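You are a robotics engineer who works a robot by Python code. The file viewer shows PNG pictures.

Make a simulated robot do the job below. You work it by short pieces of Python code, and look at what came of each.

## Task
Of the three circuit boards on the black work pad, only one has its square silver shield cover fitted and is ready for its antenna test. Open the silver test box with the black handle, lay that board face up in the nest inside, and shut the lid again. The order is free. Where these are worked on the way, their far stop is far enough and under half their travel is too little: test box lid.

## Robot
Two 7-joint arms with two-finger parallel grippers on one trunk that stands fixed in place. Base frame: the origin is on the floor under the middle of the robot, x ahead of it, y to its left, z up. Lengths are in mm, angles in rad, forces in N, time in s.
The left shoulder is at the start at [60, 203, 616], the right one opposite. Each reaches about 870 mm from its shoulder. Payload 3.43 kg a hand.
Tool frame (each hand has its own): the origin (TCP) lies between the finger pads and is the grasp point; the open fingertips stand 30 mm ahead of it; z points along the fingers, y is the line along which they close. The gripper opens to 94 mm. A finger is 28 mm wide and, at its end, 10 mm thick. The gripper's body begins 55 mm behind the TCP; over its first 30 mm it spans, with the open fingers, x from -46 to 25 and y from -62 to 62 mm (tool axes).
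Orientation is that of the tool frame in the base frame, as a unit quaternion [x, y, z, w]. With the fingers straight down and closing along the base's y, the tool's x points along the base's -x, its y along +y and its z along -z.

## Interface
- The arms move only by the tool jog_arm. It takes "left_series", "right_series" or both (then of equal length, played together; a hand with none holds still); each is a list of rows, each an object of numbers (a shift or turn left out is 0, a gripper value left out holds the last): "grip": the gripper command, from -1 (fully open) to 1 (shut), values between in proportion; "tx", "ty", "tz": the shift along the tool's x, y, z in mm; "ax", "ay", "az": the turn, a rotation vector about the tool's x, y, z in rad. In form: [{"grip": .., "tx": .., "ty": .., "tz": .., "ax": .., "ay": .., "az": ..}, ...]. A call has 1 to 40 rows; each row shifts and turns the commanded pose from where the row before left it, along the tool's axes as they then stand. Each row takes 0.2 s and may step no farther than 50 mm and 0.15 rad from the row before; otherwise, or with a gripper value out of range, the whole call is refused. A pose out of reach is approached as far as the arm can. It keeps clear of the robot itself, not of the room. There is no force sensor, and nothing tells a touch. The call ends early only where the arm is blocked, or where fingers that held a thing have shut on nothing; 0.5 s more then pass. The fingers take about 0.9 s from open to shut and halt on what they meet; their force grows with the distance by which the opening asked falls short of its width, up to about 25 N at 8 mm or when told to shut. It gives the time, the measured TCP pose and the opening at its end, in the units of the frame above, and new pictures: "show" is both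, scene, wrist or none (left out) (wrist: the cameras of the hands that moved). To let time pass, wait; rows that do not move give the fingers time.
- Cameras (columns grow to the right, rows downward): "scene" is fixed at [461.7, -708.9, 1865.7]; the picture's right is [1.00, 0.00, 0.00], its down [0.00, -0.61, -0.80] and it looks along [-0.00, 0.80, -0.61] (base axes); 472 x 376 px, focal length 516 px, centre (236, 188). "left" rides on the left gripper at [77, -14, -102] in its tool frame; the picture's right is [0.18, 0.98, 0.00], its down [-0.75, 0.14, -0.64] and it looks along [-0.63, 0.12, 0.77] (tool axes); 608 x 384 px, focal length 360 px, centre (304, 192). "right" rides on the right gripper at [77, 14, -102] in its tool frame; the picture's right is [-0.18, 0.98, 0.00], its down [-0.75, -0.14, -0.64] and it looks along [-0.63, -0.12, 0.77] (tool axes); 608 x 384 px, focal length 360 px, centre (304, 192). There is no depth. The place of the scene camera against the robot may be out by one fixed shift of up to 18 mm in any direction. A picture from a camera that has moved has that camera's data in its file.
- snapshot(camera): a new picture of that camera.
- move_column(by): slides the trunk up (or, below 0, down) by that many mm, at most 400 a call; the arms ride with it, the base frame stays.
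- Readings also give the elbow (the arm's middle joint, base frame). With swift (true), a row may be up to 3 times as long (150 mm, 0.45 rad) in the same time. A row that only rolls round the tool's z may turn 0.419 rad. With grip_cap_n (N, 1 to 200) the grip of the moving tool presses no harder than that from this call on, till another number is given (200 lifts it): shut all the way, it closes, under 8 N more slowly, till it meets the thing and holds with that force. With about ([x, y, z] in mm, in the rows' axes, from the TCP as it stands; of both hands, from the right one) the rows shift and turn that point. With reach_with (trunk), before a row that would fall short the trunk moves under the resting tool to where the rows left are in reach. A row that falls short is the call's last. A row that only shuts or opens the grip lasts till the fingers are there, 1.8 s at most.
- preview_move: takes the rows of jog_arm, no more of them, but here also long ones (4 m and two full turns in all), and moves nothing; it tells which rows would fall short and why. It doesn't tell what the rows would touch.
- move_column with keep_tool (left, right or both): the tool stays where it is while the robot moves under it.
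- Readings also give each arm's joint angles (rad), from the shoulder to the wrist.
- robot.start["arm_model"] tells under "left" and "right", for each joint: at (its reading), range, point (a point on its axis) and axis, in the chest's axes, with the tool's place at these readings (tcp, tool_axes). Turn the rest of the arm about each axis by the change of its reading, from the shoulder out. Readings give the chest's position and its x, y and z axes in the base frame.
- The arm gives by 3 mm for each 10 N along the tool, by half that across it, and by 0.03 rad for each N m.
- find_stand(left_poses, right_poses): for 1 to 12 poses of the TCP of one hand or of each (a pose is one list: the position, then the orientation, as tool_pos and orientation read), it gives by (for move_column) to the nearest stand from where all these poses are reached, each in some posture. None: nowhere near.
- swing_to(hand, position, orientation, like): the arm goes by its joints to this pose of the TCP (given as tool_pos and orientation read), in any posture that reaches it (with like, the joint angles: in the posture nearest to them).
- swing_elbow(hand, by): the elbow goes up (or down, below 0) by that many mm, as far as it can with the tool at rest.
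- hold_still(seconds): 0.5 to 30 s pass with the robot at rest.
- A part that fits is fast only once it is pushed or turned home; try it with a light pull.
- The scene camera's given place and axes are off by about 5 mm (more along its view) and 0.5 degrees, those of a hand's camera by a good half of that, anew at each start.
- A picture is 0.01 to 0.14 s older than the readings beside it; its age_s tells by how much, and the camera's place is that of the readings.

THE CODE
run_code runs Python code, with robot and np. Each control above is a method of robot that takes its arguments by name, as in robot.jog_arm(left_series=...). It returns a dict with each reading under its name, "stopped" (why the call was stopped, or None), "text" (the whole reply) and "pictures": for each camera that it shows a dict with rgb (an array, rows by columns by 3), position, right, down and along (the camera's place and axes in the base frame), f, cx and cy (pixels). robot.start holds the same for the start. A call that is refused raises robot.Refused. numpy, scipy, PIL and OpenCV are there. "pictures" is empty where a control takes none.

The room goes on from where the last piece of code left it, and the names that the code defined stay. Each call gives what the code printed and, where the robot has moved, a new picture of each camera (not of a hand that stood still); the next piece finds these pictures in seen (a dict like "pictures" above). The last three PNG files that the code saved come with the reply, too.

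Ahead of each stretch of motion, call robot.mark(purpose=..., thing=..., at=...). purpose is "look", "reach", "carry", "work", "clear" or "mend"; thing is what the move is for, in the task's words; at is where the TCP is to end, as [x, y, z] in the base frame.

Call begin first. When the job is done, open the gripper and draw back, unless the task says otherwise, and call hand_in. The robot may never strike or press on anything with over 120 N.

Request:
begin()

```text
The code runs in /workdir/runs/start0.
time: 0.0
left_tool_pos: [151.3, 474.5, 884.3]
left_orientation: [0.0, 1.0, 0.0, -0.001]
left_grip_width: 94.1
left_joint angles: [1.403, -0.461, 0.216, 1.393, -0.033, 1.873, -1.208]
left_elbow: [46.1, 201.0, 960.0]
right_tool_pos: [423.5, -202.3, 856.7]
right_orientation: [0.0, 1.0, -0.001, -0.001]
right_grip_width: 94.0
right_joint angles: [-0.377, 0.15, 0.028, 1.262, -0.339, 1.855, 0.328]
right_elbow: [142.3, -285.0, 941.1]
trunk travel left (down, up): [-171.0, 79.0]
chest position: [0.5, -0.6, 615.2]
chest axes: [[1.0, 0.0, -0.0013], [0.0, 1.0, -0.0003], [0.0013, 0.0003, 1.0]]
at 0 s; pictures: scene, right, left
```

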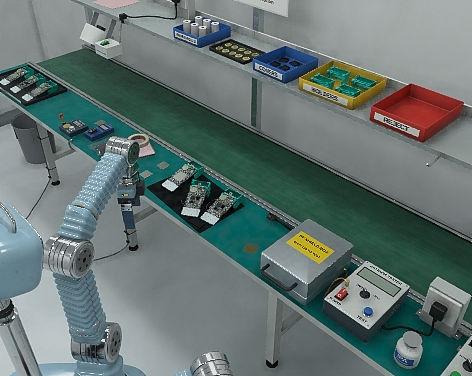

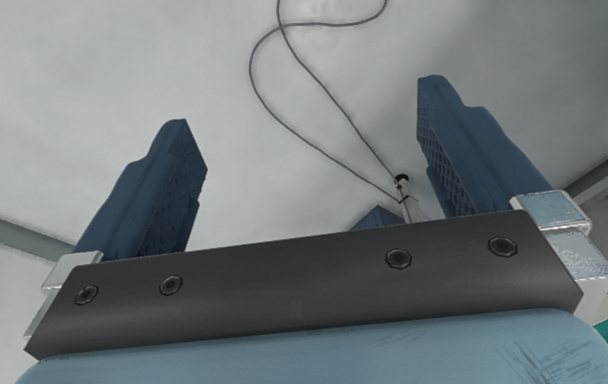

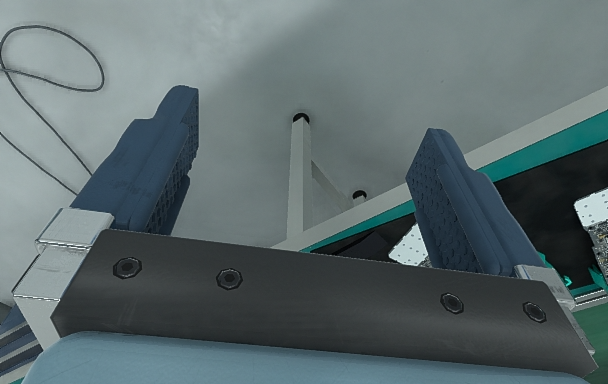

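```python
from PIL import Image
import json
s=robot.start
print(s.keys())
print(s['text'])
print(s['arm_model'])
for k,p in s['pictures'].items():
    print(k,{a:b for a,b in p.items() if a!='rgb'})
im=Image.fromarray(s['pictures']['scene']['rgb'])
im.resize((472*3,376*3),Image.LANCZOS).save('scene3.png')
im.crop((140,140,270,250)).resize((1170,990),Image.LANCZOS).save('pad.png')
im.crop((240,200,400,340)).resize((1120,980),Image.LANCZOS).save('box.png')
```

```text
dict_keys(['stopped', 'text', 'time', 'left_tool_pos', 'left_orientation', 'left_grip_width', 'left_joint angles', 'left_elbow', 'right_tool_pos', 'right_orientation', 'right_grip_width', 'right_joint angles', 'right_elbow', 'trunk travel left (down, up)', 'chest position', 'chest axes', 'pictures', 'arm_model'])
time: 0.0
left_tool_pos: [151.3, 474.5, 884.3]
left_orientation: [0.0, 1.0, 0.0, -0.001]
left_grip_width: 94.1
left_joint angles: [1.403, -0.461, 0.216, 1.393, -0.033, 1.873, -1.208]
left_elbow: [46.1, 201.0, 960.0]
right_tool_pos: [423.5, -202.3, 856.7]
right_orientation: [0.0, 1.0, -0.001, -0.001]
right_grip_width: 94.0
right_joint angles: [-0.377, 0.15, 0.028, 1.262, -0.339, 1.855, 0.328]
right_elbow: [142.3, -285.0, 941.1]
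trunk travel left (down, up): [-171.0, 79.0]
chest position: [0.5, -0.6, 615.2]
chest axes: [[1.0, 0.0, -0.0013], [0.0, 1.0, -0.0003], [0.0013, 0.0003, 1.0]]
{'left': {'at': [1.40324, -0.46024, 0.2159, 1.39312, -0.03264, 1.87256, -1.20847], 'range': [[-2.25147, 2.25147], [-1.46608, 2.05949], [-2.56563, 2.56563], [0.03491, 2.56563], [-2.86234, 2.86234], [-2.00713, 2.00713], [-3.00197, 3.00197]], 'point': [[59.4, 147.2, -150.9], [59.2, 202.6, 1.2], [51.5, 191.9, 103.3], [46.4, 200.6, 346.1], [75.7, 281.4, 411.1], [148.5, 473.7, 475.3], [148.6, 473.7, 405.3]], 'axis': [[-0.0012, 0.3426, 0.9395], [-0.986, 0.1566, -0.0584], [0.0753, 0.1045, -0.9917], [-0.9311, 0.3633, -0.0324], [-0.338, -0.8928, -0.298], [-0.9351, 0.3544, -0.0013], [-0.0015, -0.0003, 1.0]], 'slides': [False, False, False, False, False, False, False], 'tcp': [148.8, 473.7, 270.3], 'tool_axes': [[-1.0, 0.0001, -0.0015], [0.0001, 1.0, 0.0003], [0.0015, 0.0003, -1.0]]}, 'right': {'at': [-0.37629, 0.14957, 0.02758, 1.26257, -0.33912, 1.85563, 0.32847], 'range': [[-2.25147, 2.25147], [-1.46608, 2.05949], [-2.56563, 2.56563], [0.03491, 2.56563], [-2.86234, 2.86234], [-2.00713, 2.00713], [-3.00197, 3.00197]], 'point': [[59.4, -147.5, -151.0], [59.2, -203.0, 1.1], [73.4, -232.6, 98.7], [139.6, -286.6, 326.2], [226.3, -269.9, 387.8], [421.9, -203.2, 448.7], [422.0, -203.1, 378.7]], 'axis': [[0.0012, 0.3432, -0.9393], [-0.3679, 0.8735, 0.3187], [0.1374, -0.2879, 0.9478], [-0.3932, 0.8623, 0.319], [0.908, 0.3095, 0.2825], [-0.3226, 0.9465, -0.0001], [0.0015, 0.0004, -1.0]], 'slides': [False, False, False, False, False, False, False], 'tcp': [422.2, -203.1, 243.7], 'tool_axes': [[-1.0, 0.0, -0.0015], [0.0, 1.0, 0.0004], [0.0015, 0.0004, -1.0]]}}
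scene {'position': array([ 461.7, -708.9, 1865.7]), 'right': array([1.    , 0.0043, 0.    ]), 'down': array([ 0.0026, -0.6055, -0.7958]), 'along': array([-0.0035,  0.7958, -0.6055]), 'f': 516.5, 'cx': 236.0, 'cy': 188.0, 'age_s': 0.066}
right {'position': array([ 346.4, -188.5,  958.4]), 'right': array([1.851e-01, 9.827e-01, 1.000e-04]), 'down': array([ 0.7536, -0.1419,  0.6418]), 'along': array([ 0.6307, -0.1188, -0.7669]), 'f': 359.5, 'cx': 304.0, 'cy': 192.0, 'age_s': 0.047}
left {'position': array([ 74.3, 460.4, 986.3]), 'right': array([-0.1844,  0.9828,  0.0012]), 'down': array([0.7539, 0.1407, 0.6418]), 'along': array([ 0.6307,  0.1193, -0.7669]), 'f': 359.5, 'cx': 304.0, 'cy': 192.0, 'age_s': 0.052}
at 0 s; pictures: scene3.png, pad.png, box.png
```

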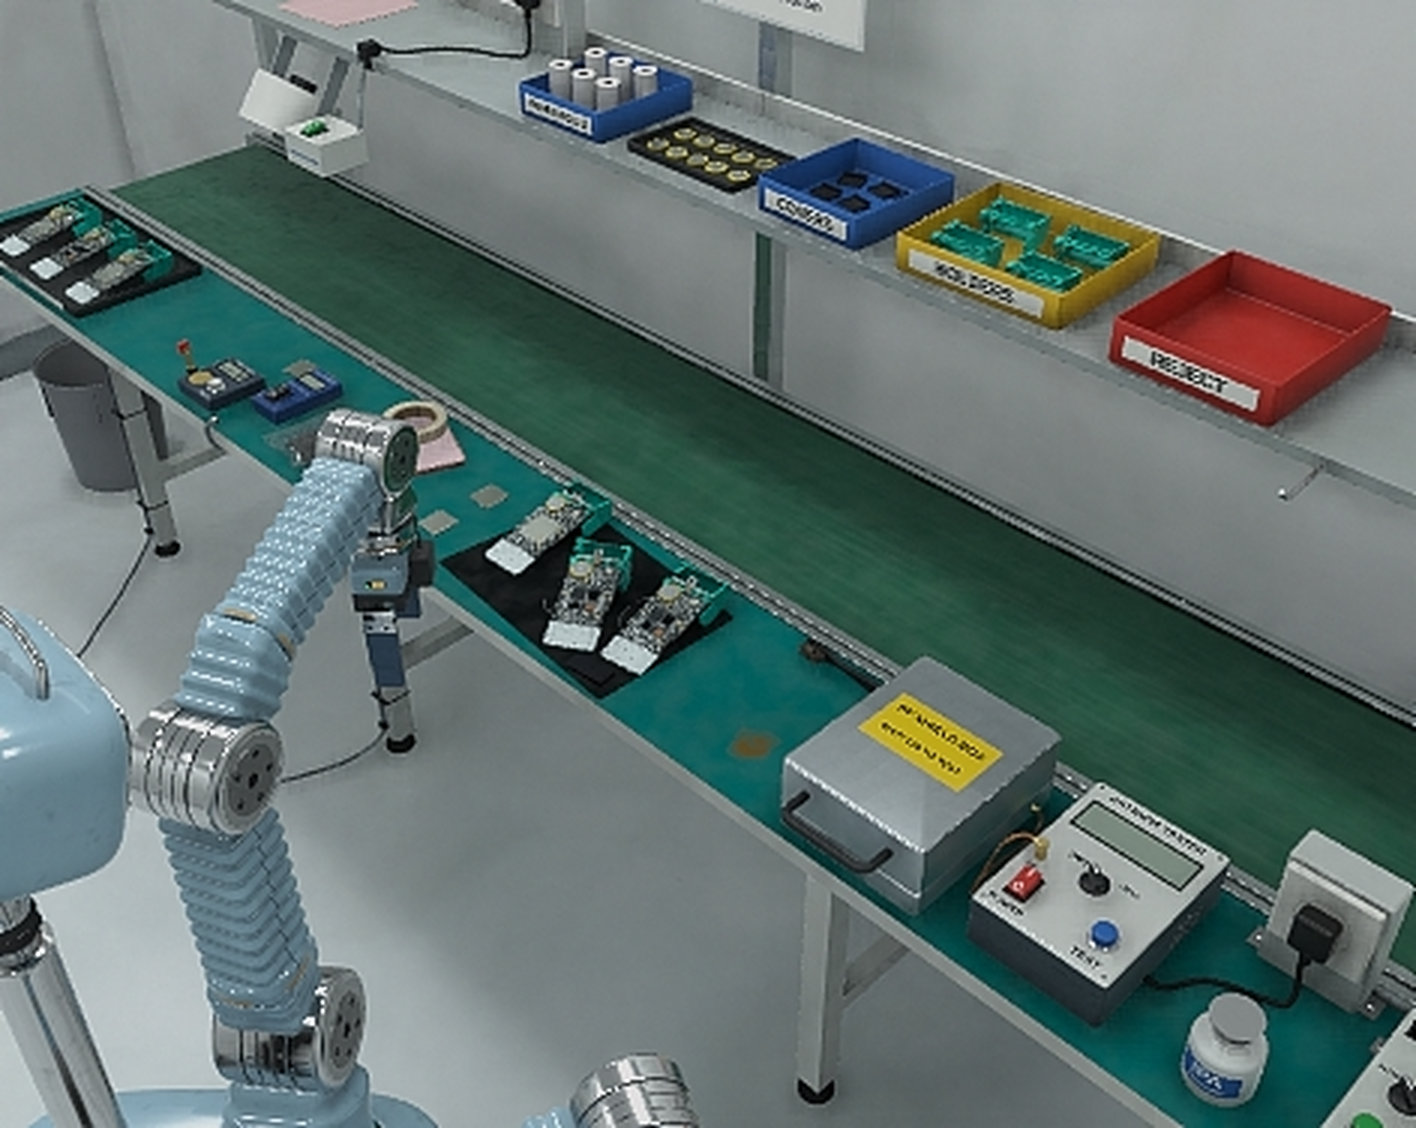

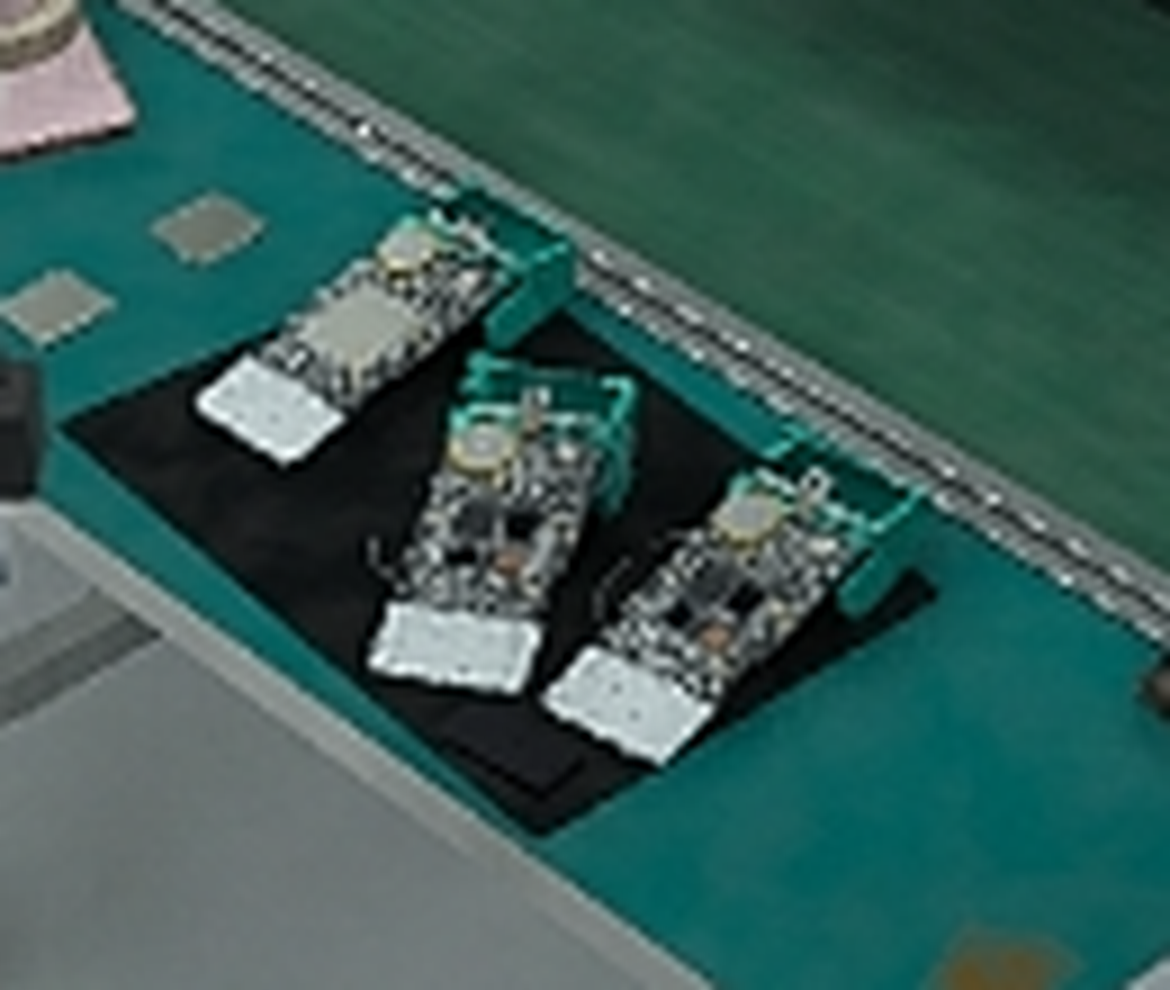

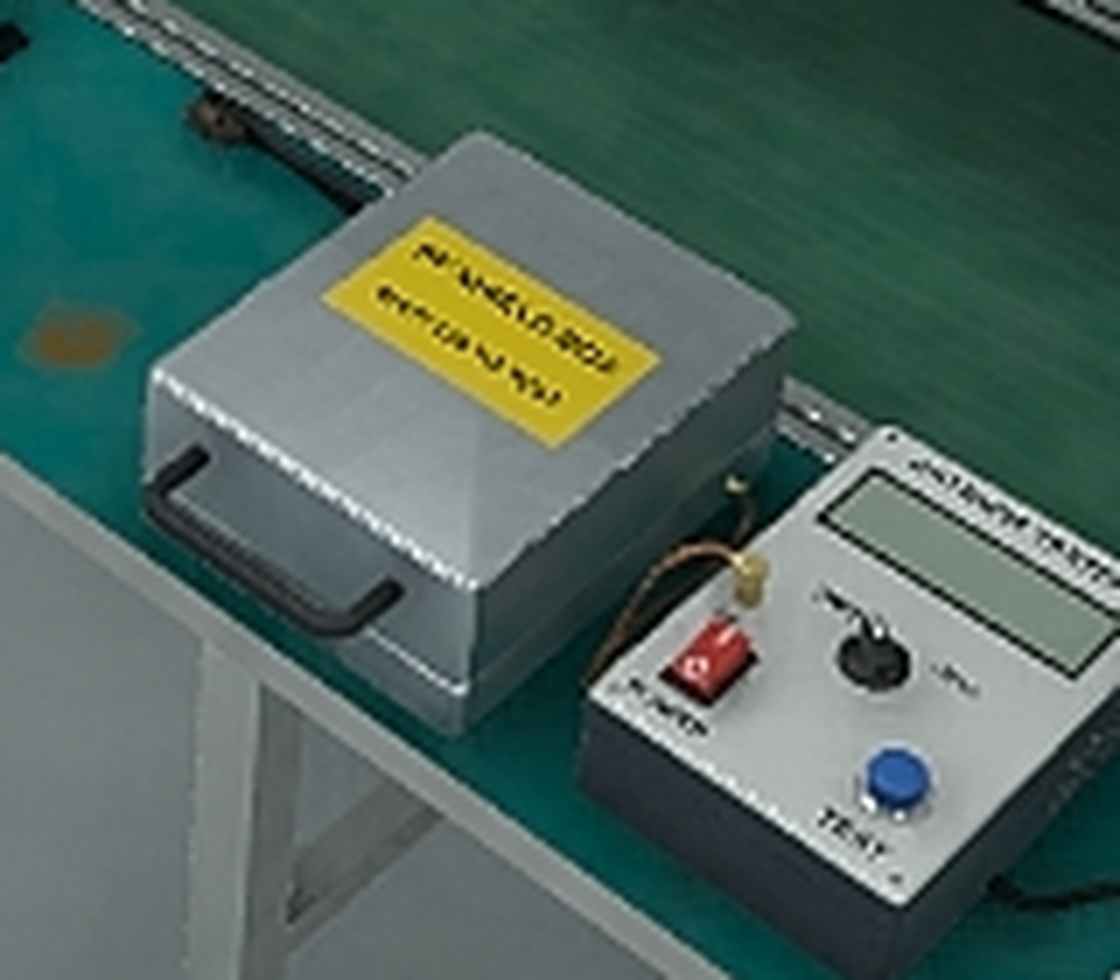

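```python
from scipy.spatial.transform import Rotation as R
import cv2
np.set_printoptions(precision=3,suppress=True)
def ray(p,u,v):
    d=p['along']+p['right']*(u-p['cx'])/p['f']+p['down']*(v-p['cy'])/p['f']
    return np.array(p['position'],float),d/np.linalg.norm(d)
def onz(p,u,v,z):
    o,d=ray(p,u,v); return o+d*(z-o[2])/d[2]
def proj(p,X):
    d=np.array(X,float)-p['position']; z=d@p['along']
    return np.array([p['cx']+p['f']*(d@p['right'])/z,p['cy']+p['f']*(d@p['down'])/z])
def tri(*obs):
    A=np.zeros((3,3));b=np.zeros(3)
    for p,u,v in obs:
        o,d=ray(p,u,v);M=np.eye(3)-np.outer(d,d);A+=M;b+=M@o
    X=np.linalg.solve(A,b)
    return X,[float(np.linalg.norm(np.cross(X-ray(p,u,v)[0],ray(p,u,v)[1]))) for p,u,v in obs]
def zoom(p,box,name,k=None,grid=10):
    x0,y0,x1,y1=box
    if k is None:k=int(1300/max(x1-x0,(y1-y0)*1.2))
    im=np.array(Image.fromarray(p['rgb']).crop(box).resize(((x1-x0)*k,(y1-y0)*k),Image.BICUBIC))
    if grid:
        for x in range((x0//grid+1)*grid,x1,grid):
            X=int((x-x0+.5)*k);cv2.line(im,(X,0),(X,8),(255,255,0),1);cv2.putText(im,str(x),(X-12,20),0,.38,(255,255,0),1)
        for y in range((y0//grid+1)*grid,y1,grid):
            Y=int((y-y0+.5)*k);cv2.line(im,(0,Y),(8,Y),(255,255,0),1);cv2.putText(im,str(y),(10,Y+4),0,.38,(255,255,0),1)
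    Image.fromarray(im).save(name); return k
S0=s['pictures']['scene'];L0=s['pictures']['left'];R0=s['pictures']['right']
print(zoom(L0,(280,80,608,330),'l0.png',grid=20))
print(onz(S0,133,248,0),onz(L0,301,118,0),onz(L0,360,197,0),onz(S0,272,364,0))
for z in (650,700,750,800):
    print(z,[onz(S0,*q,z) for q in [(161.7,185),(171.5,191.5),(181,213.5),(198,217),(200.5,217.5),(213.5,225)]],[onz(L0,*q,z) for q in [(388,255),(574,205)]])
```

```text
3
[ -79.922 1228.061    0.   ] [597.67  550.511   0.   ] [871.451 817.481   0.   ] [604.469 546.23   -0.   ]
650 [array([163.544, 907.032, 650.   ]), array([206.256, 865.539, 650.   ]), array([254.572, 734.293, 650.   ]), array([317.865, 714.916, 650.   ]), array([327.079, 712.175, 650.   ]), array([375.682, 671.453, 650.   ])] [array([444.315, 652.467, 650.   ]), array([309.491, 850.905, 650.   ])]
700 [array([175.807, 840.571, 700.   ]), array([216.762, 800.784, 700.   ]), array([263.091, 674.936, 700.   ]), array([323.78 , 656.356, 700.   ]), array([332.616, 653.728, 700.   ]), array([379.22 , 614.681, 700.   ])] [array([389.303, 623.911, 700.   ]), array([274.524, 792.846, 700.   ])]
750 [array([188.07, 774.11, 750.  ]), array([227.268, 736.03 , 750.   ]), array([271.61, 615.58, 750.  ]), array([329.696, 597.797, 750.   ]), array([338.153, 595.281, 750.   ]), array([382.758, 557.909, 750.   ])] [array([334.29 , 595.355, 750.   ]), array([239.556, 734.787, 750.   ])]
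800 [array([200.332, 707.649, 800.   ]), array([237.774, 671.276, 800.   ]), array([280.129, 556.224, 800.   ]), array([335.612, 539.237, 800.   ]), array([343.689, 536.835, 800.   ]), array([386.296, 501.137, 800.   ])] [array([279.277, 566.799, 800.   ]), array([204.589, 676.728, 800.   ])]
at 0 s; pictures: l0.png
```

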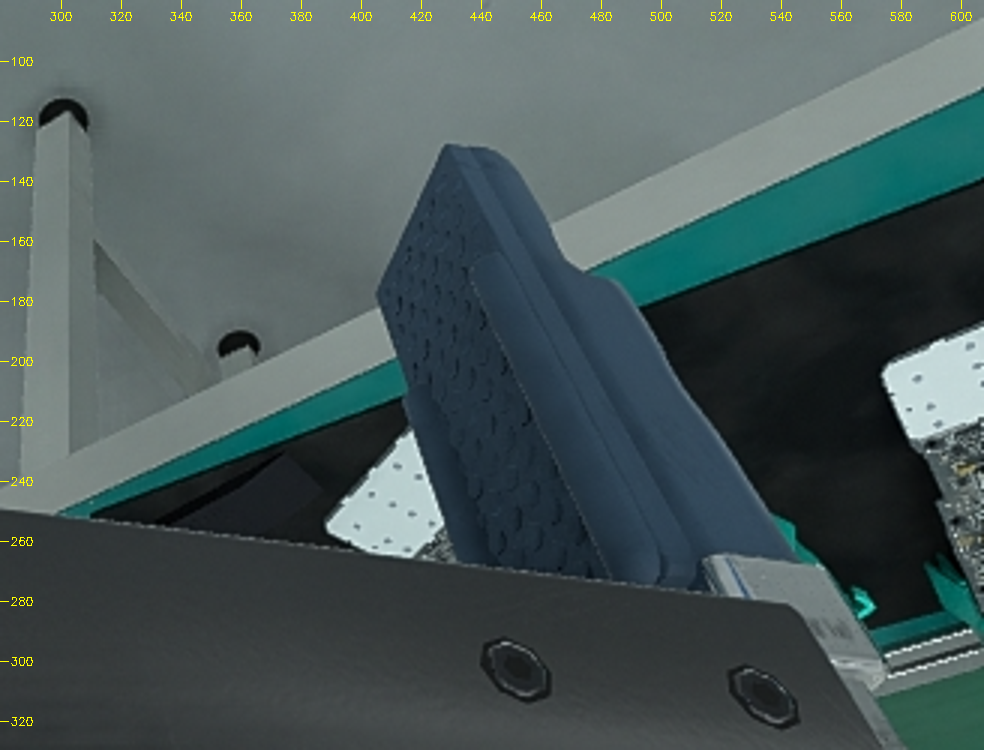

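```python
zoom(S0,(250,210,365,315),'box.png',k=10,grid=5)
zoom(S0,(150,155,220,205),'b1.png',k=16,grid=5)
for z in (740,750,760):
    a,b=onz(L0,300,252,z),onz(L0,607,109,z)
    c,d=onz(S0,140+40/9,140+500/9,z),onz(S0,240+700/7,200+962/7,z)
    e=(d-c)/np.linalg.norm(d-c);n=np.array([-e[1],e[0],0])
    print(z,a,b,c,d,np.degrees(np.arctan2(*(a-b)[1::-1])),np.degrees(np.arctan2(e[1],e[0])),(a-c)@n,(b-c)@n)
B=onz(S0,306.2,304.8,750);print(B)
for z in (820,830,840,850):
    P=[onz(S0,*q,z) for q in [(308,218.3),(353.6,245.7),(308,283.7),(261.6,252.8)]]
    print(z,P,[np.linalg.norm(P[i]-P[(i+1)%4]) for i in range(4)])
```

```text
740 [357.474 509.618 740.   ] [155.466 706.994 740.   ] [132.05  725.137 740.   ] [729.217 128.221 740.   ] -44.335600162583326 -44.987955217947786 6.93821665727051 3.722660693051416
750 [345.977 507.62  750.   ] [152.171 696.982 750.   ] [134.979 712.398 750.   ] [726.84  120.785 750.   ] -44.33560016258333 -44.98795521794779 4.336456544315398 1.2514550244413745
760 [334.479 505.622 760.   ] [148.875 686.97  760.   ] [137.907 699.658 760.   ] [724.464 113.348 760.   ] -44.33560016258332 -44.987955217947786 1.734696431360185 -1.2197506441687773
[650.623 227.822 750.   ]
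820 [array([679.844, 511.077, 820.   ]), array([799.74 , 389.107, 820.   ]), array([651.107, 241.332, 820.   ]), array([530.476, 358.603, 820.   ])] [np.float64(171.03115373272294), np.float64(209.59313390954568), np.float64(168.23880578376165), np.float64(213.44551227064173)]
830 [array([677.757, 499.41 , 830.   ]), array([796.507, 378.607, 830.   ]), array([649.296, 232.245, 830.   ]), array([529.818, 348.394, 830.   ])] [np.float64(169.39558756907422), np.float64(207.58880060257883), np.float64(166.6299427658429), np.float64(211.40433877661238)]
840 [array([675.671, 487.744, 840.   ]), array([793.275, 368.107, 840.   ]), array([647.485, 223.158, 840.   ]), array([529.161, 338.186, 840.   ])] [np.float64(167.7600214054259), np.float64(205.58446729561166), np.float64(165.02107974792406), np.float64(209.36316528258334)]
850 [array([673.585, 476.077, 850.   ]), array([790.042, 357.607, 850.   ]), array([645.673, 214.071, 850.   ]), array([528.503, 327.977, 850.   ])] [np.float64(166.12445524177727), np.float64(203.58013398864458), np.float64(163.4122167300055), np.float64(207.32199178855385)]
at 0 s; pictures: box.png, b1.png
```

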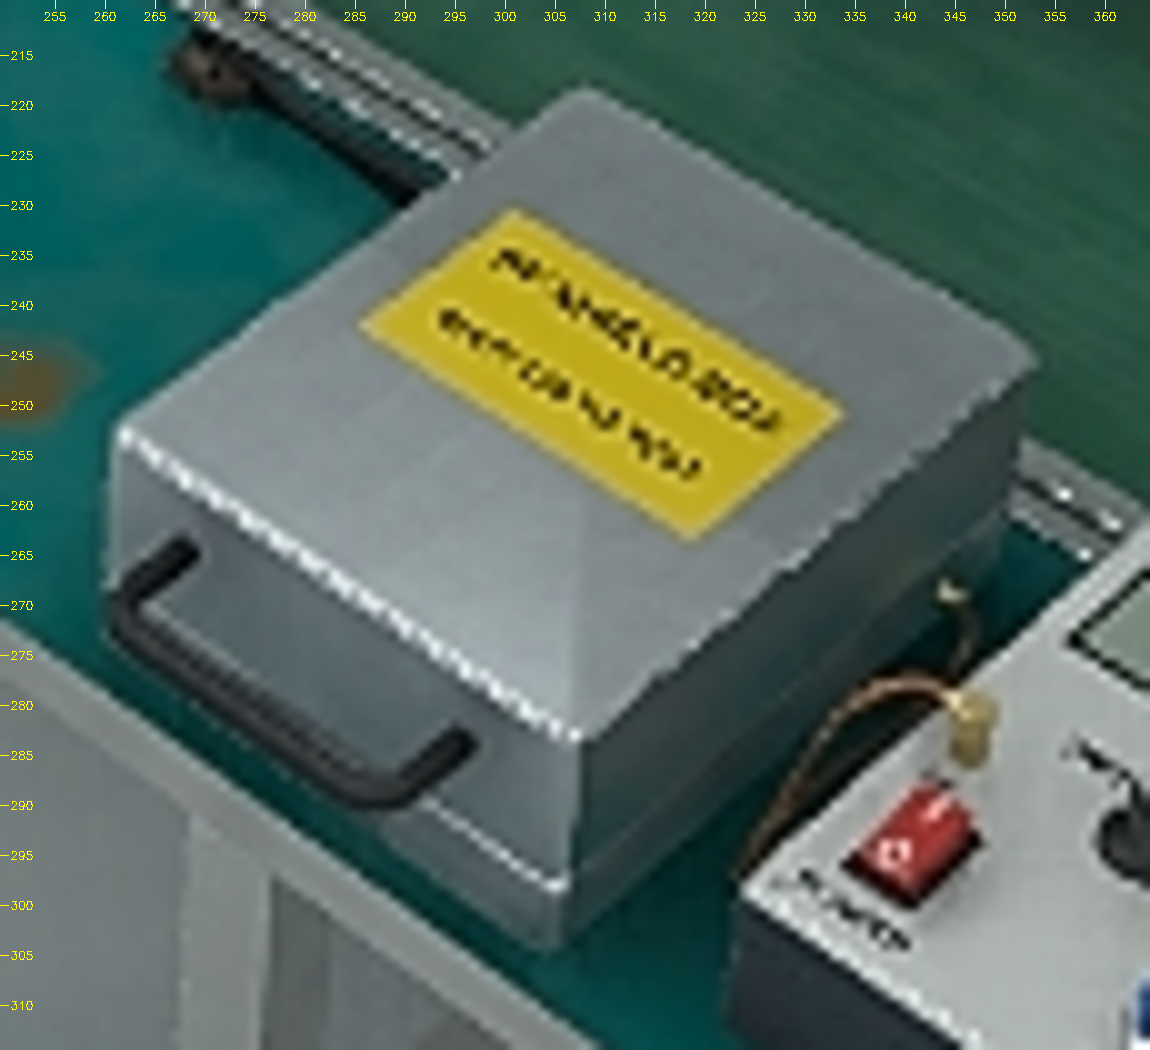

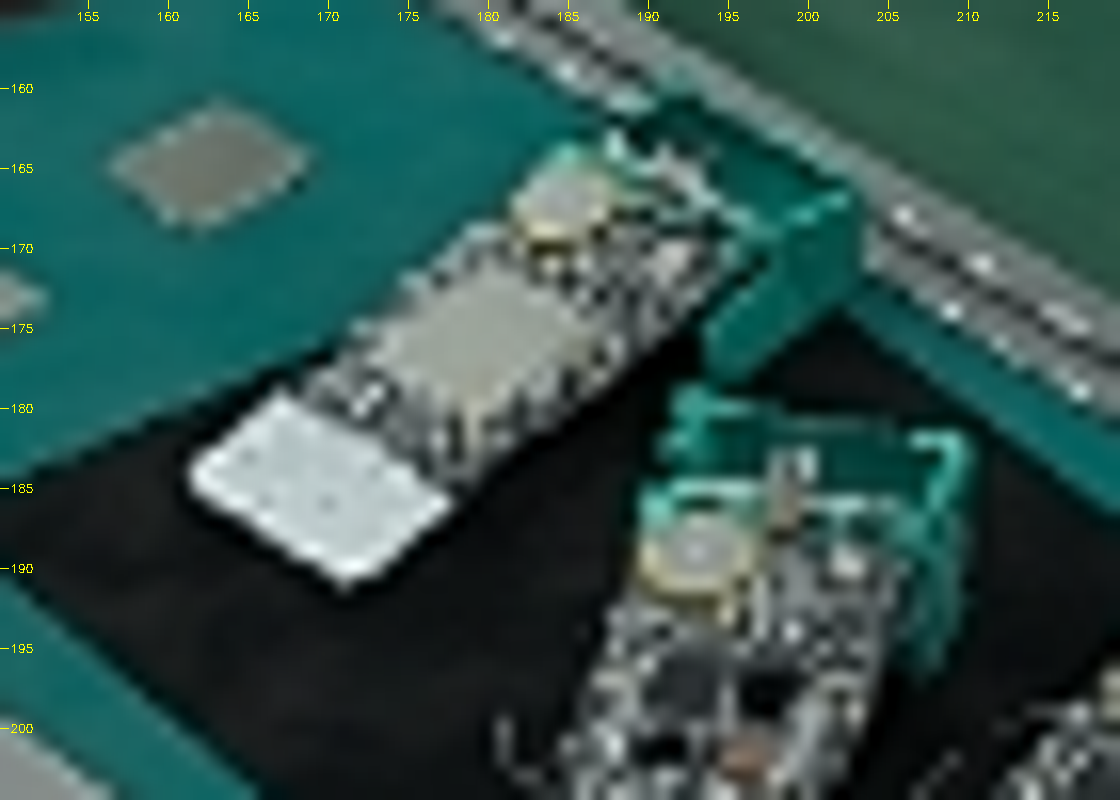

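```python
EA=np.array([1,-1,0])/2**.5;EB=np.array([1,1,0])/2**.5;EZ=np.array([0,0,1.])
W=np.stack([EA,EB,EZ],1)
def toB(X):return W.T@np.array(X,float)
def frB(a,b=None,z=None):
    return W@(np.array(a,float) if b is None else np.array([a,b,z],float))
def onpl(p,u,v,n,c):
    o,d=ray(p,u,v);return o+d*(c-o@n)/(d@n)
for nm,q in dict(rootR=(296,283.5),rootL=(268,264.2),seamR=(305.8,298.2),topR=(307.3,283.3),botR=(305,304.8),topL=(261.6,252.5)).items():
    print(nm,toB(onpl(S0,*q,EB,618)))
for q in [(261,270.5),(288,290),(275,280.7)]:
    print(toB(onz(S0,*q,813)))
print('board',[toB(onz(S0,*q,760)) for q in [(161,184.5),(171.3,191.5),(167,179),(178,185.7),(196.5,169),(185,163.5)]],toB(onz(S0,203,172.5,750)),toB(onz(S0,194.5,179,750)))
print('conv back',toB(onz(S0,256,128,750)),'rail',toB(onz(S0,240,193,755)))
# FK
AM=s['arm_model']['left']
def fk(q,chest=None,full=False):
    if chest is None: chest=np.array(s['chest position'])
    Rm=np.eye(3);t=np.zeros(3);pts=[]
    for i in range(7):
        ax=np.array(AM['axis'][i]);ax=ax/np.linalg.norm(ax);p=np.array(AM['point'][i])
        pts.append(Rm@p+t)
        Ri=R.from_rotvec(ax*(q[i]-AM['at'][i])).as_matrix()
        t=t+Rm@(p-Ri@p);Rm=Rm@Ri
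    C=np.array(s['chest axes']).T
    P=C@(Rm@np.array(AM['tcp'])+t)+chest;O=C@Rm@np.array(AM['tool_axes']).T
    if full:return P,O,[C@p+chest for p in pts]
    return P,O
print(fk(s['left_joint angles']))
def Rh(pitch):
    # tool x along -a, fingers pointing into the bench, pitched down
    p=np.radians(pitch);z=EB*np.cos(p)-EZ*np.sin(p);x=-EA;return np.stack([x,np.cross(z,x),z],1)
def pose(P,O):return [float(v) for v in P]+[float(v) for v in R.from_matrix(O).as_quat()]
H=np.array([828,777.]);bar0=np.array([583,813.]);aC=215
def bar(th,H=None,b0=None):
    H=globals()['H'] if H is None else H;b0=bar0 if b0 is None else b0
    t=np.radians(th);d=b0-H
    return H+np.array([d[0]*np.cos(t)+d[1]*np.sin(t),-d[0]*np.sin(t)+d[1]*np.cos(t)])
for th in (0,30,60,90,100,110):
    for pit in (15,30,45,60):
        O=Rh(pit);P=frB(aC,*bar(th))-15*O[:,2]
        r=robot.find_stand(left_poses=[pose(P,O)])
        print(th,pit,bar(th),r['text'].replace('\n',' | ')[:100])
```

```text
rootR [259.905 618.    807.568]
rootL [156.805 618.    807.006]
seamR [297.153 618.    778.312]
topR [296.129 618.    836.655]
botR [297.184 618.    751.139]
topL [130.867 618.    835.039]
[163.268 581.765 813.   ]
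[262.655 580.985 813.   ]
[216.014 581.111 813.   ]
board [array([-407.365,  672.774,  760.   ]), array([-349.599,  672.985,  760.   ]), array([-418.328,  708.816,  760.   ]), array([-359.171,  711.285,  760.   ]), array([-390.458,  826.11 ,  760.   ]), array([-448.087,  819.097,  760.   ])] [-367.492  837.4    750.   ] [-358.905  788.11   750.   ]
conv back [-450.673 1211.009  750.   ] rail [-178.578  842.457  755.   ]
(array([149.581, 472.902, 885.422]), array([[-1.   , -0.   , -0.   ],
       [-0.   ,  1.   ,  0.001],
       [ 0.   ,  0.001, -1.   ]]))
0 15 [583. 813.] by: 0.0
0 30 [583. 813.] by: 0.0
0 45 [583. 813.] by: 0.0
0 60 [583. 813.] by: 0.0
30 15 [633.824 930.677] by: 0.0
30 30 [633.824 930.677] by: 0.0
30 45 [633.824 930.677] by: None
30 60 [633.824 930.677] by: None
60 15 [ 736.677 1007.176] by: None
60 30 [ 736.677 1007.176] by: None
60 45 [ 736.677 1007.176] by: None
60 60 [ 736.677 1007.176] by: None
90 15 [ 864. 1022.] by: None
90 30 [ 864. 1022.] by: None
90 45 [ 864. 1022.] by: None
90 60 [ 864. 1022.] by: None
100 15 [ 905.997 1012.027] by: None
100 30 [ 905.997 1012.027] by: None
100 45 [ 905.997 1012.027] by: None
100 60 [ 905.997 1012.027] by: None
110 15 [945.624 994.912] by: None
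110 30 [945.624 994.912] by: None
110 45 [945.624 994.912] by: None
110 60 [945.624 994.912] by: None
at 0 s; pictures: scene
```

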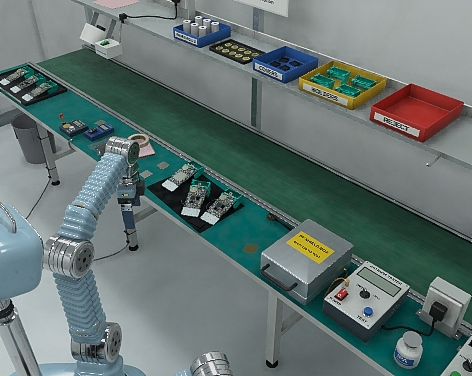

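```python
def Rh(pitch,yaw=0):
    p=np.radians(pitch);z=EB*np.cos(p)-EZ*np.sin(p);x=-EA;O=np.stack([x,np.cross(z,x),z],1)
    return O@R.from_rotvec([0,-np.radians(yaw),0]).as_matrix()
print(toB(Rh(0,20)[:,2]))
bar0=np.array([585,807.]);H=np.array([828,778.])
for aC in (185,208):
  for yaw in (0,15,25):
    for pit in (-10,0,10,20):
        out=[]
        for th in (0,60,80,90,95,100,105,110):
            O=Rh(pit,yaw);P=frB(aC,*bar(th))-12*O[:,2]
            w=P-205*O[:,2];out.append(int(np.linalg.norm(w-np.array([60,202,695]))))
        print(aC,yaw,pit,out)
for aC,yaw,pit,th in [(185,20,0,90),(185,20,0,100),(185,20,0,105),(185,20,0,110),(185,20,10,100),(185,20,10,90)]:
    O=Rh(pit,yaw);P=frB(aC,*bar(th))-12*O[:,2]
    print(aC,yaw,pit,th,np.linalg.norm(P-205*O[:,2]-np.array([60,202,695])),robot.find_stand(left_poses=[pose(P,O)])['text'])
for q4 in (0.035,0.1,0.2,0.3,0.4,0.5,0.7):
    q=np.array(AM['at']);q[3]=q4;_,_,pts=fk(q,full=True);print(q4,np.linalg.norm(pts[5]-pts[1]))
```

```text
[0.342 0.94  0.   ]
185 0 -10 [348, 514, 581, 611, 626, 639, 652, 664]
185 0 0 [356, 533, 598, 628, 641, 654, 666, 678]
185 0 10 [372, 558, 622, 650, 663, 676, 687, 698]
185 0 20 [393, 587, 650, 678, 691, 703, 714, 723]
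185 15 -10 [309, 491, 562, 594, 609, 623, 636, 649]
185 15 0 [318, 510, 579, 610, 624, 638, 650, 662]
185 15 10 [334, 535, 602, 632, 646, 659, 671, 682]
185 15 20 [356, 564, 631, 660, 673, 686, 697, 707]
185 25 -10 [293, 486, 559, 592, 608, 622, 636, 649]
185 25 0 [302, 504, 575, 607, 622, 636, 649, 661]
185 25 10 [318, 528, 598, 629, 643, 656, 669, 680]
185 25 20 [340, 555, 625, 655, 668, 681, 693, 704]
208 0 -10 [367, 528, 592, 622, 637, 650, 663, 675]
208 0 0 [375, 546, 609, 638, 652, 665, 676, 688]
208 0 10 [390, 570, 633, 661, 674, 686, 697, 707]
208 0 20 [410, 598, 661, 688, 701, 712, 723, 733]
208 15 -10 [326, 502, 571, 603, 618, 632, 645, 657]
208 15 0 [335, 521, 588, 619, 633, 646, 659, 670]
208 15 10 [350, 545, 612, 641, 655, 667, 679, 690]
208 15 20 [372, 574, 639, 668, 681, 694, 705, 715]
208 25 -10 [308, 496, 567, 600, 615, 630, 643, 656]
208 25 0 [317, 513, 584, 615, 630, 643, 656, 668]
208 25 10 [332, 536, 605, 636, 650, 663, 676, 687]
208 25 20 [353, 564, 632, 662, 675, 688, 700, 711]
185 20 0 90 608.0604604123603 by: None
185 20 0 100 636.345682048631 by: None
185 20 0 105 649.1901614708619 by: None
185 20 0 110 661.109413901582 by: None
185 20 10 100 657.134086159752 by: None
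185 20 10 90 630.0684567465244 by: None
0.035 661.1902567248907
0.1 662.8402086564886
0.2 664.0133737400051
0.3 663.5294426128113
0.4 661.389630552335
0.5 657.5993113794012
0.7 645.109353563423
at 0 s; pictures: scene
```

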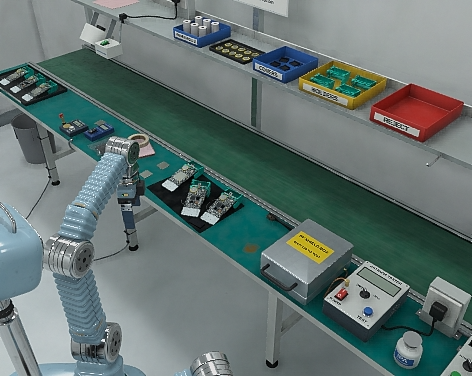

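```python
from scipy.optimize import least_squares
LO=np.array(AM['range'])[:,0];HI=np.array(AM['range'])[:,1]
CH=np.array(s['chest position'])
def ik(P,O,q0,dz=0,w=0.5):
    q0=np.clip(np.array(q0,float),LO+1e-3,HI-1e-3)
    def f(q):
        p,o=fk(q,CH+[0,0,dz]);return np.r_[p-P,200*R.from_matrix(o@O.T).as_rotvec(),w*(q-q0)]
    r=least_squares(f,q0,bounds=(LO,HI));return r.x,np.linalg.norm(r.fun[:6])
def row(P0,O0,P1,O1,grip=None):
    t=O0.T@(P1-P0);a=R.from_matrix(O0.T@O1).as_rotvec()
    d=dict(tx=float(t[0]),ty=float(t[1]),tz=float(t[2]),ax=float(a[0]),ay=float(a[1]),az=float(a[2]))
    if grip is not None:d['grip']=float(grip)
    return d
def cur(r):return np.array(r['left_tool_pos']),R.from_quat(r['left_orientation']).as_matrix()
P0,O0=cur(s)
FL=np.diag([-1,-1,1.])
for aC,yaw,pit,th in [(185,20,0,0),(185,20,0,45),(185,20,0,60),(185,20,0,70),(185,20,0,80),(185,20,0,90),(185,20,0,100),(185,20,0,105)]:
    O=Rh(pit,yaw);P=frB(aC,*bar(th))-12*O[:,2]
    print(th,ik(P,O,AM['at'],79),robot.find_stand(left_poses=[pose(P,O)])['text'],robot.find_stand(left_poses=[pose(P,O@FL)])['text'])
    print('   ',robot.preview_move(left_series=[row(P0,O0,P,O)])['text'])
```

```text
0 (array([ 1.747, -1.065,  1.423,  2.397,  0.149, -0.697, -0.961]), np.float64(0.007786144037854001)) by: 0.0 by: 0.0
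    every row is in reach
45 (array([ 1.768, -0.698,  1.304,  1.872, -0.03 , -0.276, -1.183]), np.float64(0.005523831629578961)) by: 0.0 by: 0.0
    every row is in reach
60 (array([ 1.975, -0.595,  1.463,  1.627, -0.111, -0.173, -1.179]), np.float64(0.004994551738809661)) by: 0.0 by: 0.0
    every row is in reach
70 (array([ 0.729,  0.282,  0.927,  1.45 , -2.115,  0.631, -0.03 ]), np.float64(0.010756814226371933)) by: 0.0 by: 0.0
    every row is in reach
80 (array([ 0.612,  0.374,  0.8  ,  1.258, -2.041,  0.559, -0.168]), np.float64(0.011247208326632806)) by: 0.0 by: 0.0
    every row is in reach
90 (array([ 0.473,  0.466,  0.606,  1.047, -1.902,  0.456, -0.312]), np.float64(0.01273641750659557)) by: None by: None
    every row is in reach
100 (array([-0.057,  0.601, -0.52 ,  0.799, -0.579,  0.124, -1.037]), np.float64(0.014073709371584316)) by: None by: None
    left hand would fall short: row 1 (row 1: the arm is stretched; short by 25.0 mm and 0.07 rad; the last pose is in reach with the trunk moved by 50.0 mm; with reach_with the robot looks for a place from which the rows are in reach)
105 (array([ 0.106,  0.666, -0.253,  0.642, -0.706,  0.196, -1.054]), np.float64(0.010537257037047712)) by: None by: None
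    left hand would fall short: row 1 (row 1: the arm is stretched; short by 46.0 mm and 0.14 rad; the last pose is in reach with the trunk moved by 50.0 mm; with reach_with the robot looks for a place from which the rows are in reach)
at 0 s; pictures: scene
```

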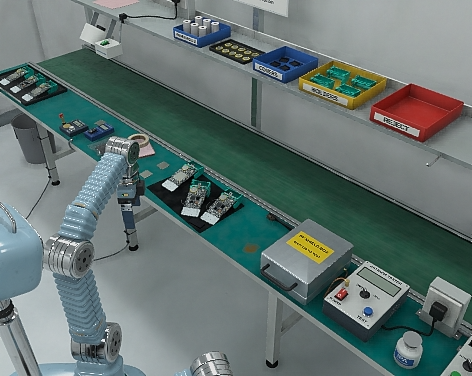

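```python
from scipy.interpolate import CubicSpline
from scipy.spatial.transform import RotationSpline, Slerp
def g_of(w):return 1-2*w/94
def sample(fun,step=42,rot=0.125,nmin=2,ramp=0.25):
    # fun(u)->(P,O), u in 0..1; evenly paced with soft start and stop
    us=np.linspace(0,1,401);ps=[fun(u) for u in us]
    c=np.r_[0,np.cumsum([max(np.linalg.norm(ps[i+1][0]-ps[i][0])/step,R.from_matrix(ps[i][1].T@ps[i+1][1]).magnitude()/rot,1e-9) for i in range(400)])]
    n=max(nmin,int(np.ceil(c[-1]/(1-ramp))))
    t=np.linspace(0,1,1001);v=np.minimum(1,np.minimum(t,1-t)/ramp);d=np.cumsum(v);d/=d[-1]
    return [fun(float(np.interp(np.interp(k/n,t,d)*c[-1],c,us))) for k in range(1,n+1)]
def spline(wps):
    d=np.r_[0,np.cumsum([max(np.linalg.norm(wps[i+1][0]-wps[i][0]),150*R.from_matrix(wps[i][1].T@wps[i+1][1]).magnitude()) for i in range(len(wps)-1)])];d/=d[-1]
    from scipy.interpolate import PchipInterpolator
    cs=PchipInterpolator(d,np.array([toB(w[0]) for w in wps]));sl=Slerp(d,R.from_matrix([w[1] for w in wps]))
    return lambda u:(frB(cs(u)),sl(min(1,max(0,u))).as_matrix())
def rows_of(start,poses,g0=None,g1=None):
    out=[];a=start
    for i,b in enumerate(poses):
        g=None if g1 is None else (g1 if g0 is None else g0+(g1-g0)*(i+1)/len(poses))
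        out.append(row(*a,*b,g));a=b
    return out
def rep(r):
    global last
    last=r;P,O=cur(r)
    print('stopped',r['stopped'],'t',r['time'],'TCP(bench)',toB(P),'z',toB(O[:,2]),'y',toB(O[:,1]),'w',r['left_grip_width'],'q',r['left_joint angles'],'elbow',toB(r['left_elbow']),'trunk',r['trunk travel left (down, up)'])
Og=Rh(20,20);Ppre=frB(192,587,807)-75*Og[:,2]
robot.mark(purpose='reach',thing='black handle of the test box lid',at=[float(v) for v in Ppre])
rep(robot.move_column(by=78))
c0=cur(last)
ps=sample(spline([c0,(Ppre,Og)]))
rows=rows_of(c0,ps,None,g_of(32))
print(len(rows),robot.preview_move(left_series=rows)['text'])
arc=[(frB(192,*bar(th))-15*Rh(20*(1-th/100),20)[:,2],Rh(20*(1-th/100),20)) for th in range(0,111,10)]
print(robot.preview_move(left_series=rows_of(c0,ps+arc))['text'])
```

```text
stopped None t 1.5 TCP(bench) [-228.113  443.215  959.6  ] z [-0.    -0.003 -1.   ] y [-0.707  0.707 -0.002] w 94.1 q [1.405, -0.461, 0.216, 1.396, -0.033, 1.871, -1.21] elbow [-107.904  177.767 1037.2  ] trunk [-249.0, 1.0]
17 every row is in reach
every row is in reach
at 2 s; pictures: scene, right, left
```

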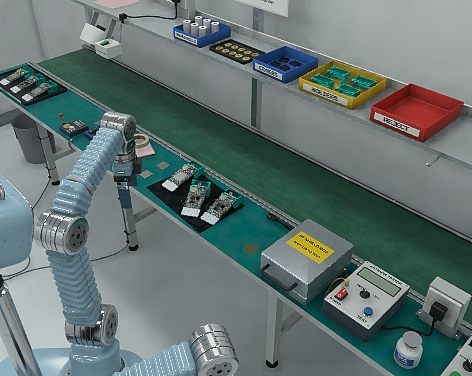

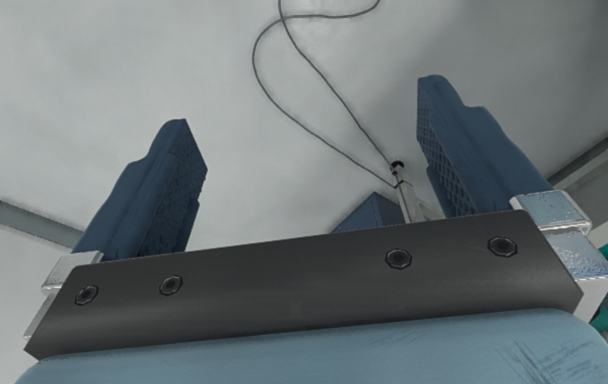

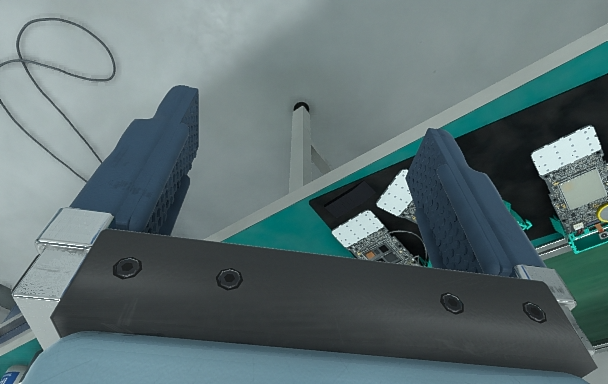

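```python
L1=seen['left'];S1=seen['scene']
zoom(L1,(490,110,608,260),'a.png',k=7)
zoom(L1,(300,160,450,275),'b.png',k=7)
for o in [((L0,574,202),(L1,531,154)),((L0,582,227),(L1,540,177)),((L0,388,255),(L1,376,204))]:
    X,e=tri(*o);print(toB(X),e)
X,e=tri((L0,574,202),(L1,531,154),(S0,171.3,191.5));print(toB(X),e)
def cam_at(P,O):
    P0,O0=cur(s);M=O@O0.T
    return dict(position=P+M@(L0['position']-P0),right=M@L0['right'],down=M@L0['down'],along=M@L0['along'],f=L0['f'],cx=304,cy=192)
for i,(P,O) in enumerate(ps):
    c=cam_at(P,O);print(i,toB(P).round(),[proj(c,frB(*x)).round() for x in [(162,587,807),(265,587,807),(131,618,836),(131,826,836),(131,826,778),(297,826,836)]])
```

```text
[-347.448  672.657  759.59 ] [0.1737093274868081, 0.17370932748685636]
[-347.828  706.22   761.853] [0.029648963998033528, 0.029648963998170443]
[-188.106  644.667  760.621] [0.48904299122567885, 0.48904299122587525]
[-347.08   670.938  761.584] [0.5589511923544174, 0.29215970851494355, 0.7290726642741963]
0 [-224.  444.  958.] [array([119., 313.]), array([ 73., 336.]), array([148., 337.]), array([256., 392.]), array([259., 354.]), array([181., 414.])]
1 [-213.  446.  955.] [array([127., 310.]), array([ 81., 335.]), array([157., 334.]), array([267., 383.]), array([268., 346.]), array([193., 408.])]
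2 [-195.  450.  949.] [array([140., 305.]), array([ 95., 333.]), array([172., 327.]), array([284., 369.]), array([283., 332.]), array([211., 397.])]
3 [-170.  455.  941.] [array([158., 297.]), array([114., 328.]), array([193., 317.]), array([307., 347.]), array([302., 311.]), array([236., 380.])]
4 [-139.  461.  931.] [array([177., 286.]), array([135., 321.]), array([217., 302.]), array([333., 319.]), array([323., 284.]), array([262., 358.])]
5 [-108.  467.  920.] [array([196., 273.]), array([156., 312.]), array([239., 284.]), array([355., 289.]), array([341., 255.]), array([286., 334.])]
6 [-77. 473. 910.] [array([213., 257.]), array([175., 301.]), array([260., 265.]), array([375., 257.]), array([357., 224.]), array([307., 308.])]
7 [-46. 479. 900.] [array([229., 240.]), array([193., 288.]), array([279., 243.]), array([393., 223.]), array([371., 191.]), array([326., 281.])]
8 [-15. 485. 890.] [array([243., 221.]), array([209., 274.]), array([298., 219.]), array([410., 186.]), array([383., 155.]), array([342., 252.])]
9 [ 16. 491. 880.] [array([256., 199.]), array([224., 259.]), array([316., 192.]), array([424., 146.]), array([392., 115.]), array([356., 222.])]
10 [ 47. 497. 870.] [array([269., 176.]), array([238., 243.]), array([333., 161.]), array([438., 101.]), array([400.,  71.]), array([368., 190.])]
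11 [ 78. 503. 860.] [array([280., 149.]), array([251., 225.]), array([351., 125.]), array([450.,  50.]), array([406.,  20.]), array([378., 155.])]
12 [108. 509. 850.] [array([291., 118.]), array([263., 206.]), array([371.,  82.]), array([463., -10.]), array([410., -39.]), array([386., 118.])]
13 [134. 514. 842.] [array([301.,  87.]), array([273., 189.]), array([390.,  37.]), array([473., -69.]), array([412., -98.]), array([391.,  84.])]
14 [152. 518. 836.] [array([308.,  62.]), array([279., 176.]), array([406.,  -1.]), array([ 481., -119.]), array([ 413., -148.]), array([394.,  58.])]
15 [163. 520. 832.] [array([313.,  45.]), array([284., 168.]), array([418., -28.]), array([ 486., -153.]), array([ 413., -183.]), array([396.,  42.])]
16 [166. 521. 831.] [array([315.,  39.]), array([285., 166.]), array([422., -38.]), array([ 488., -165.]), array([ 413., -195.]), array([396.,  36.])]
at 2 s; pictures: a.png, b.png
```

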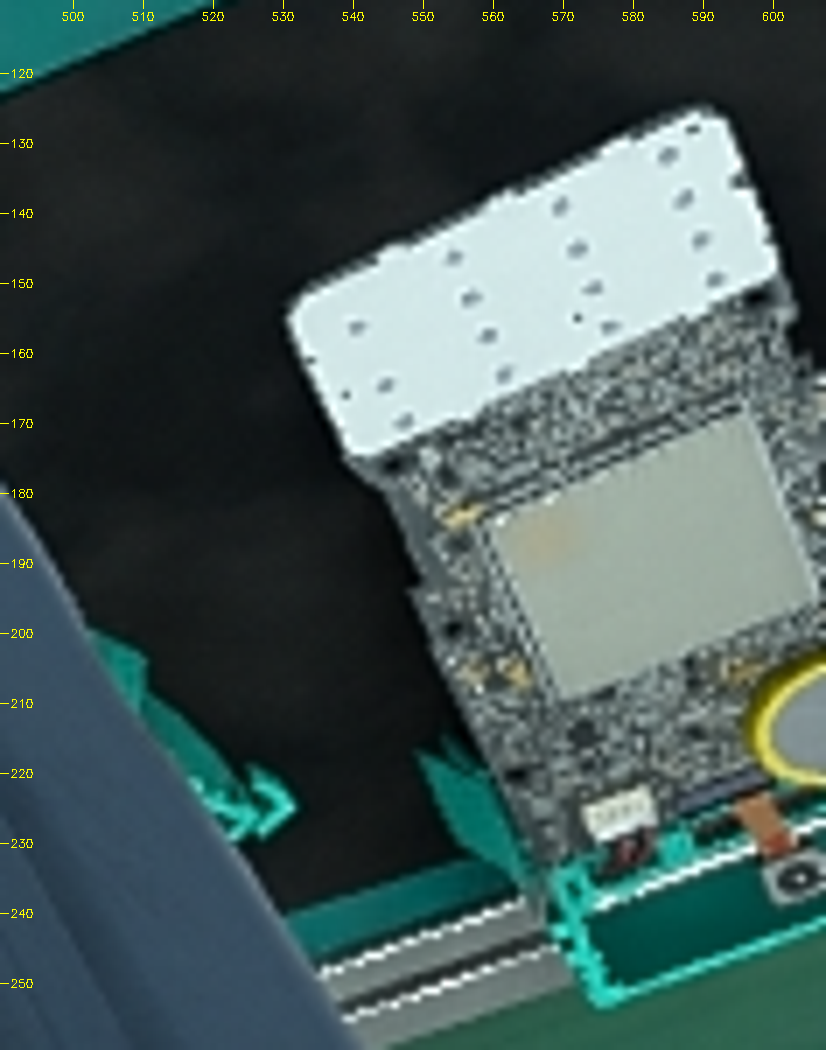

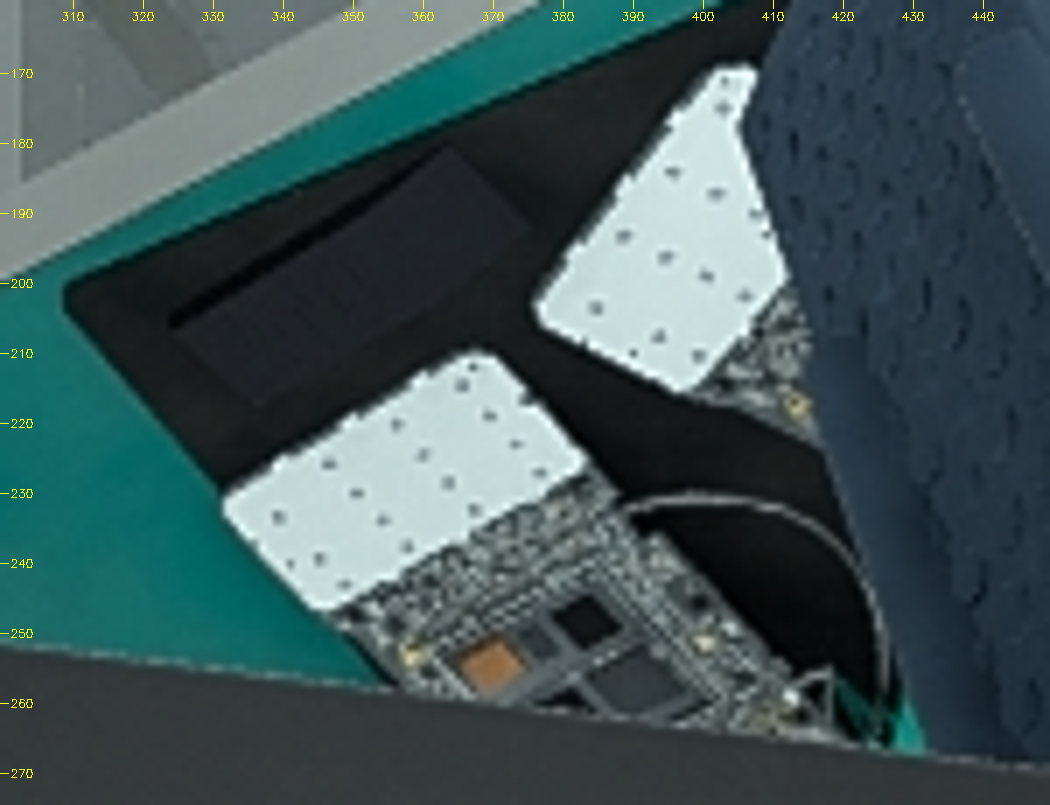

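```python
robot.mark(purpose='reach',thing='black handle of the test box lid',at=[float(v) for v in Ppre])
rep(robot.jog_arm(left_series=rows_of(c0,ps,None,g_of(44))))
print(toB(Ppre))
```

```text
stopped None t 7.2 TCP(bench) [164.261 519.936 834.8  ] z [ 0.344  0.884 -0.316] y [-0.     0.337  0.942] w 44.1 q [1.094, -0.536, 1.159, 2.351, -1.948, 0.377, 0.805] elbow [-102.389  119.925 1031.2  ] trunk [-249.0, 1.0]
[166.348 520.773 831.105]
at 7 s; pictures: scene, left
```

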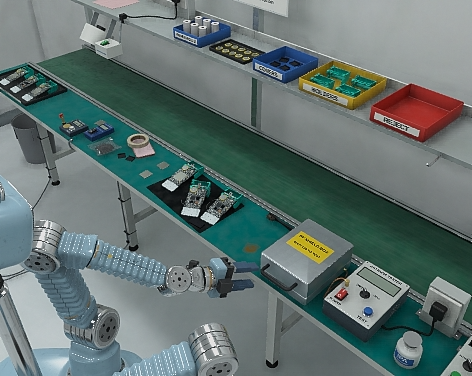

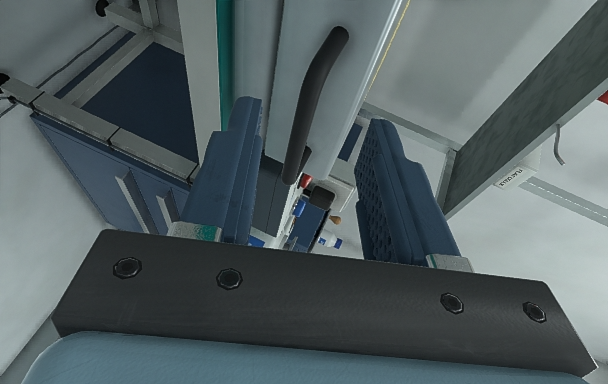

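```python
r=robot.snapshot(camera='left');print(r['text']);L2=r['pictures']['left']
S2=seen['scene']
print(toB(L2['position']),toB(seen['left']['position']),toB(cam_at(*cur(last))['position']))
def overlay(p,segs,box,name,k=4,pts=()):
    x0,y0,x1,y1=box
    zoom(p,box,name,k=k,grid=20 if k<6 else 10);im=np.array(Image.open(name))
    f=lambda X:tuple(int(v) for v in (proj(p,frB(X))-[x0,y0]+.5)*k)
    for sg in segs:
        for a,b in zip(sg[:-1],sg[1:]):cv2.line(im,f(a),f(b),(255,0,255),1)
    for q in pts:cv2.circle(im,f(q),3,(255,0,0),-1)
    Image.fromarray(im).save(name)
segs=[[(162,618,807),(162,587,807),(265,587,807),(265,618,807)]]+[[(131,618,z),(297,618,z)] for z in (751,778,836)]+[[(297,618,751),(297,618,836),(297,826,836)]]
overlay(L2,segs,(200,0,440,220),'a.png',k=5)
zoom(S2,(200,220,330,320),'b.png',k=9)
```

```text
taken
[ 57.983 450.286 844.5  ] [ 57.983 450.286 844.5  ] [ 56.706 450.192 844.771]
at 7 s; pictures: a.png, b.png
```

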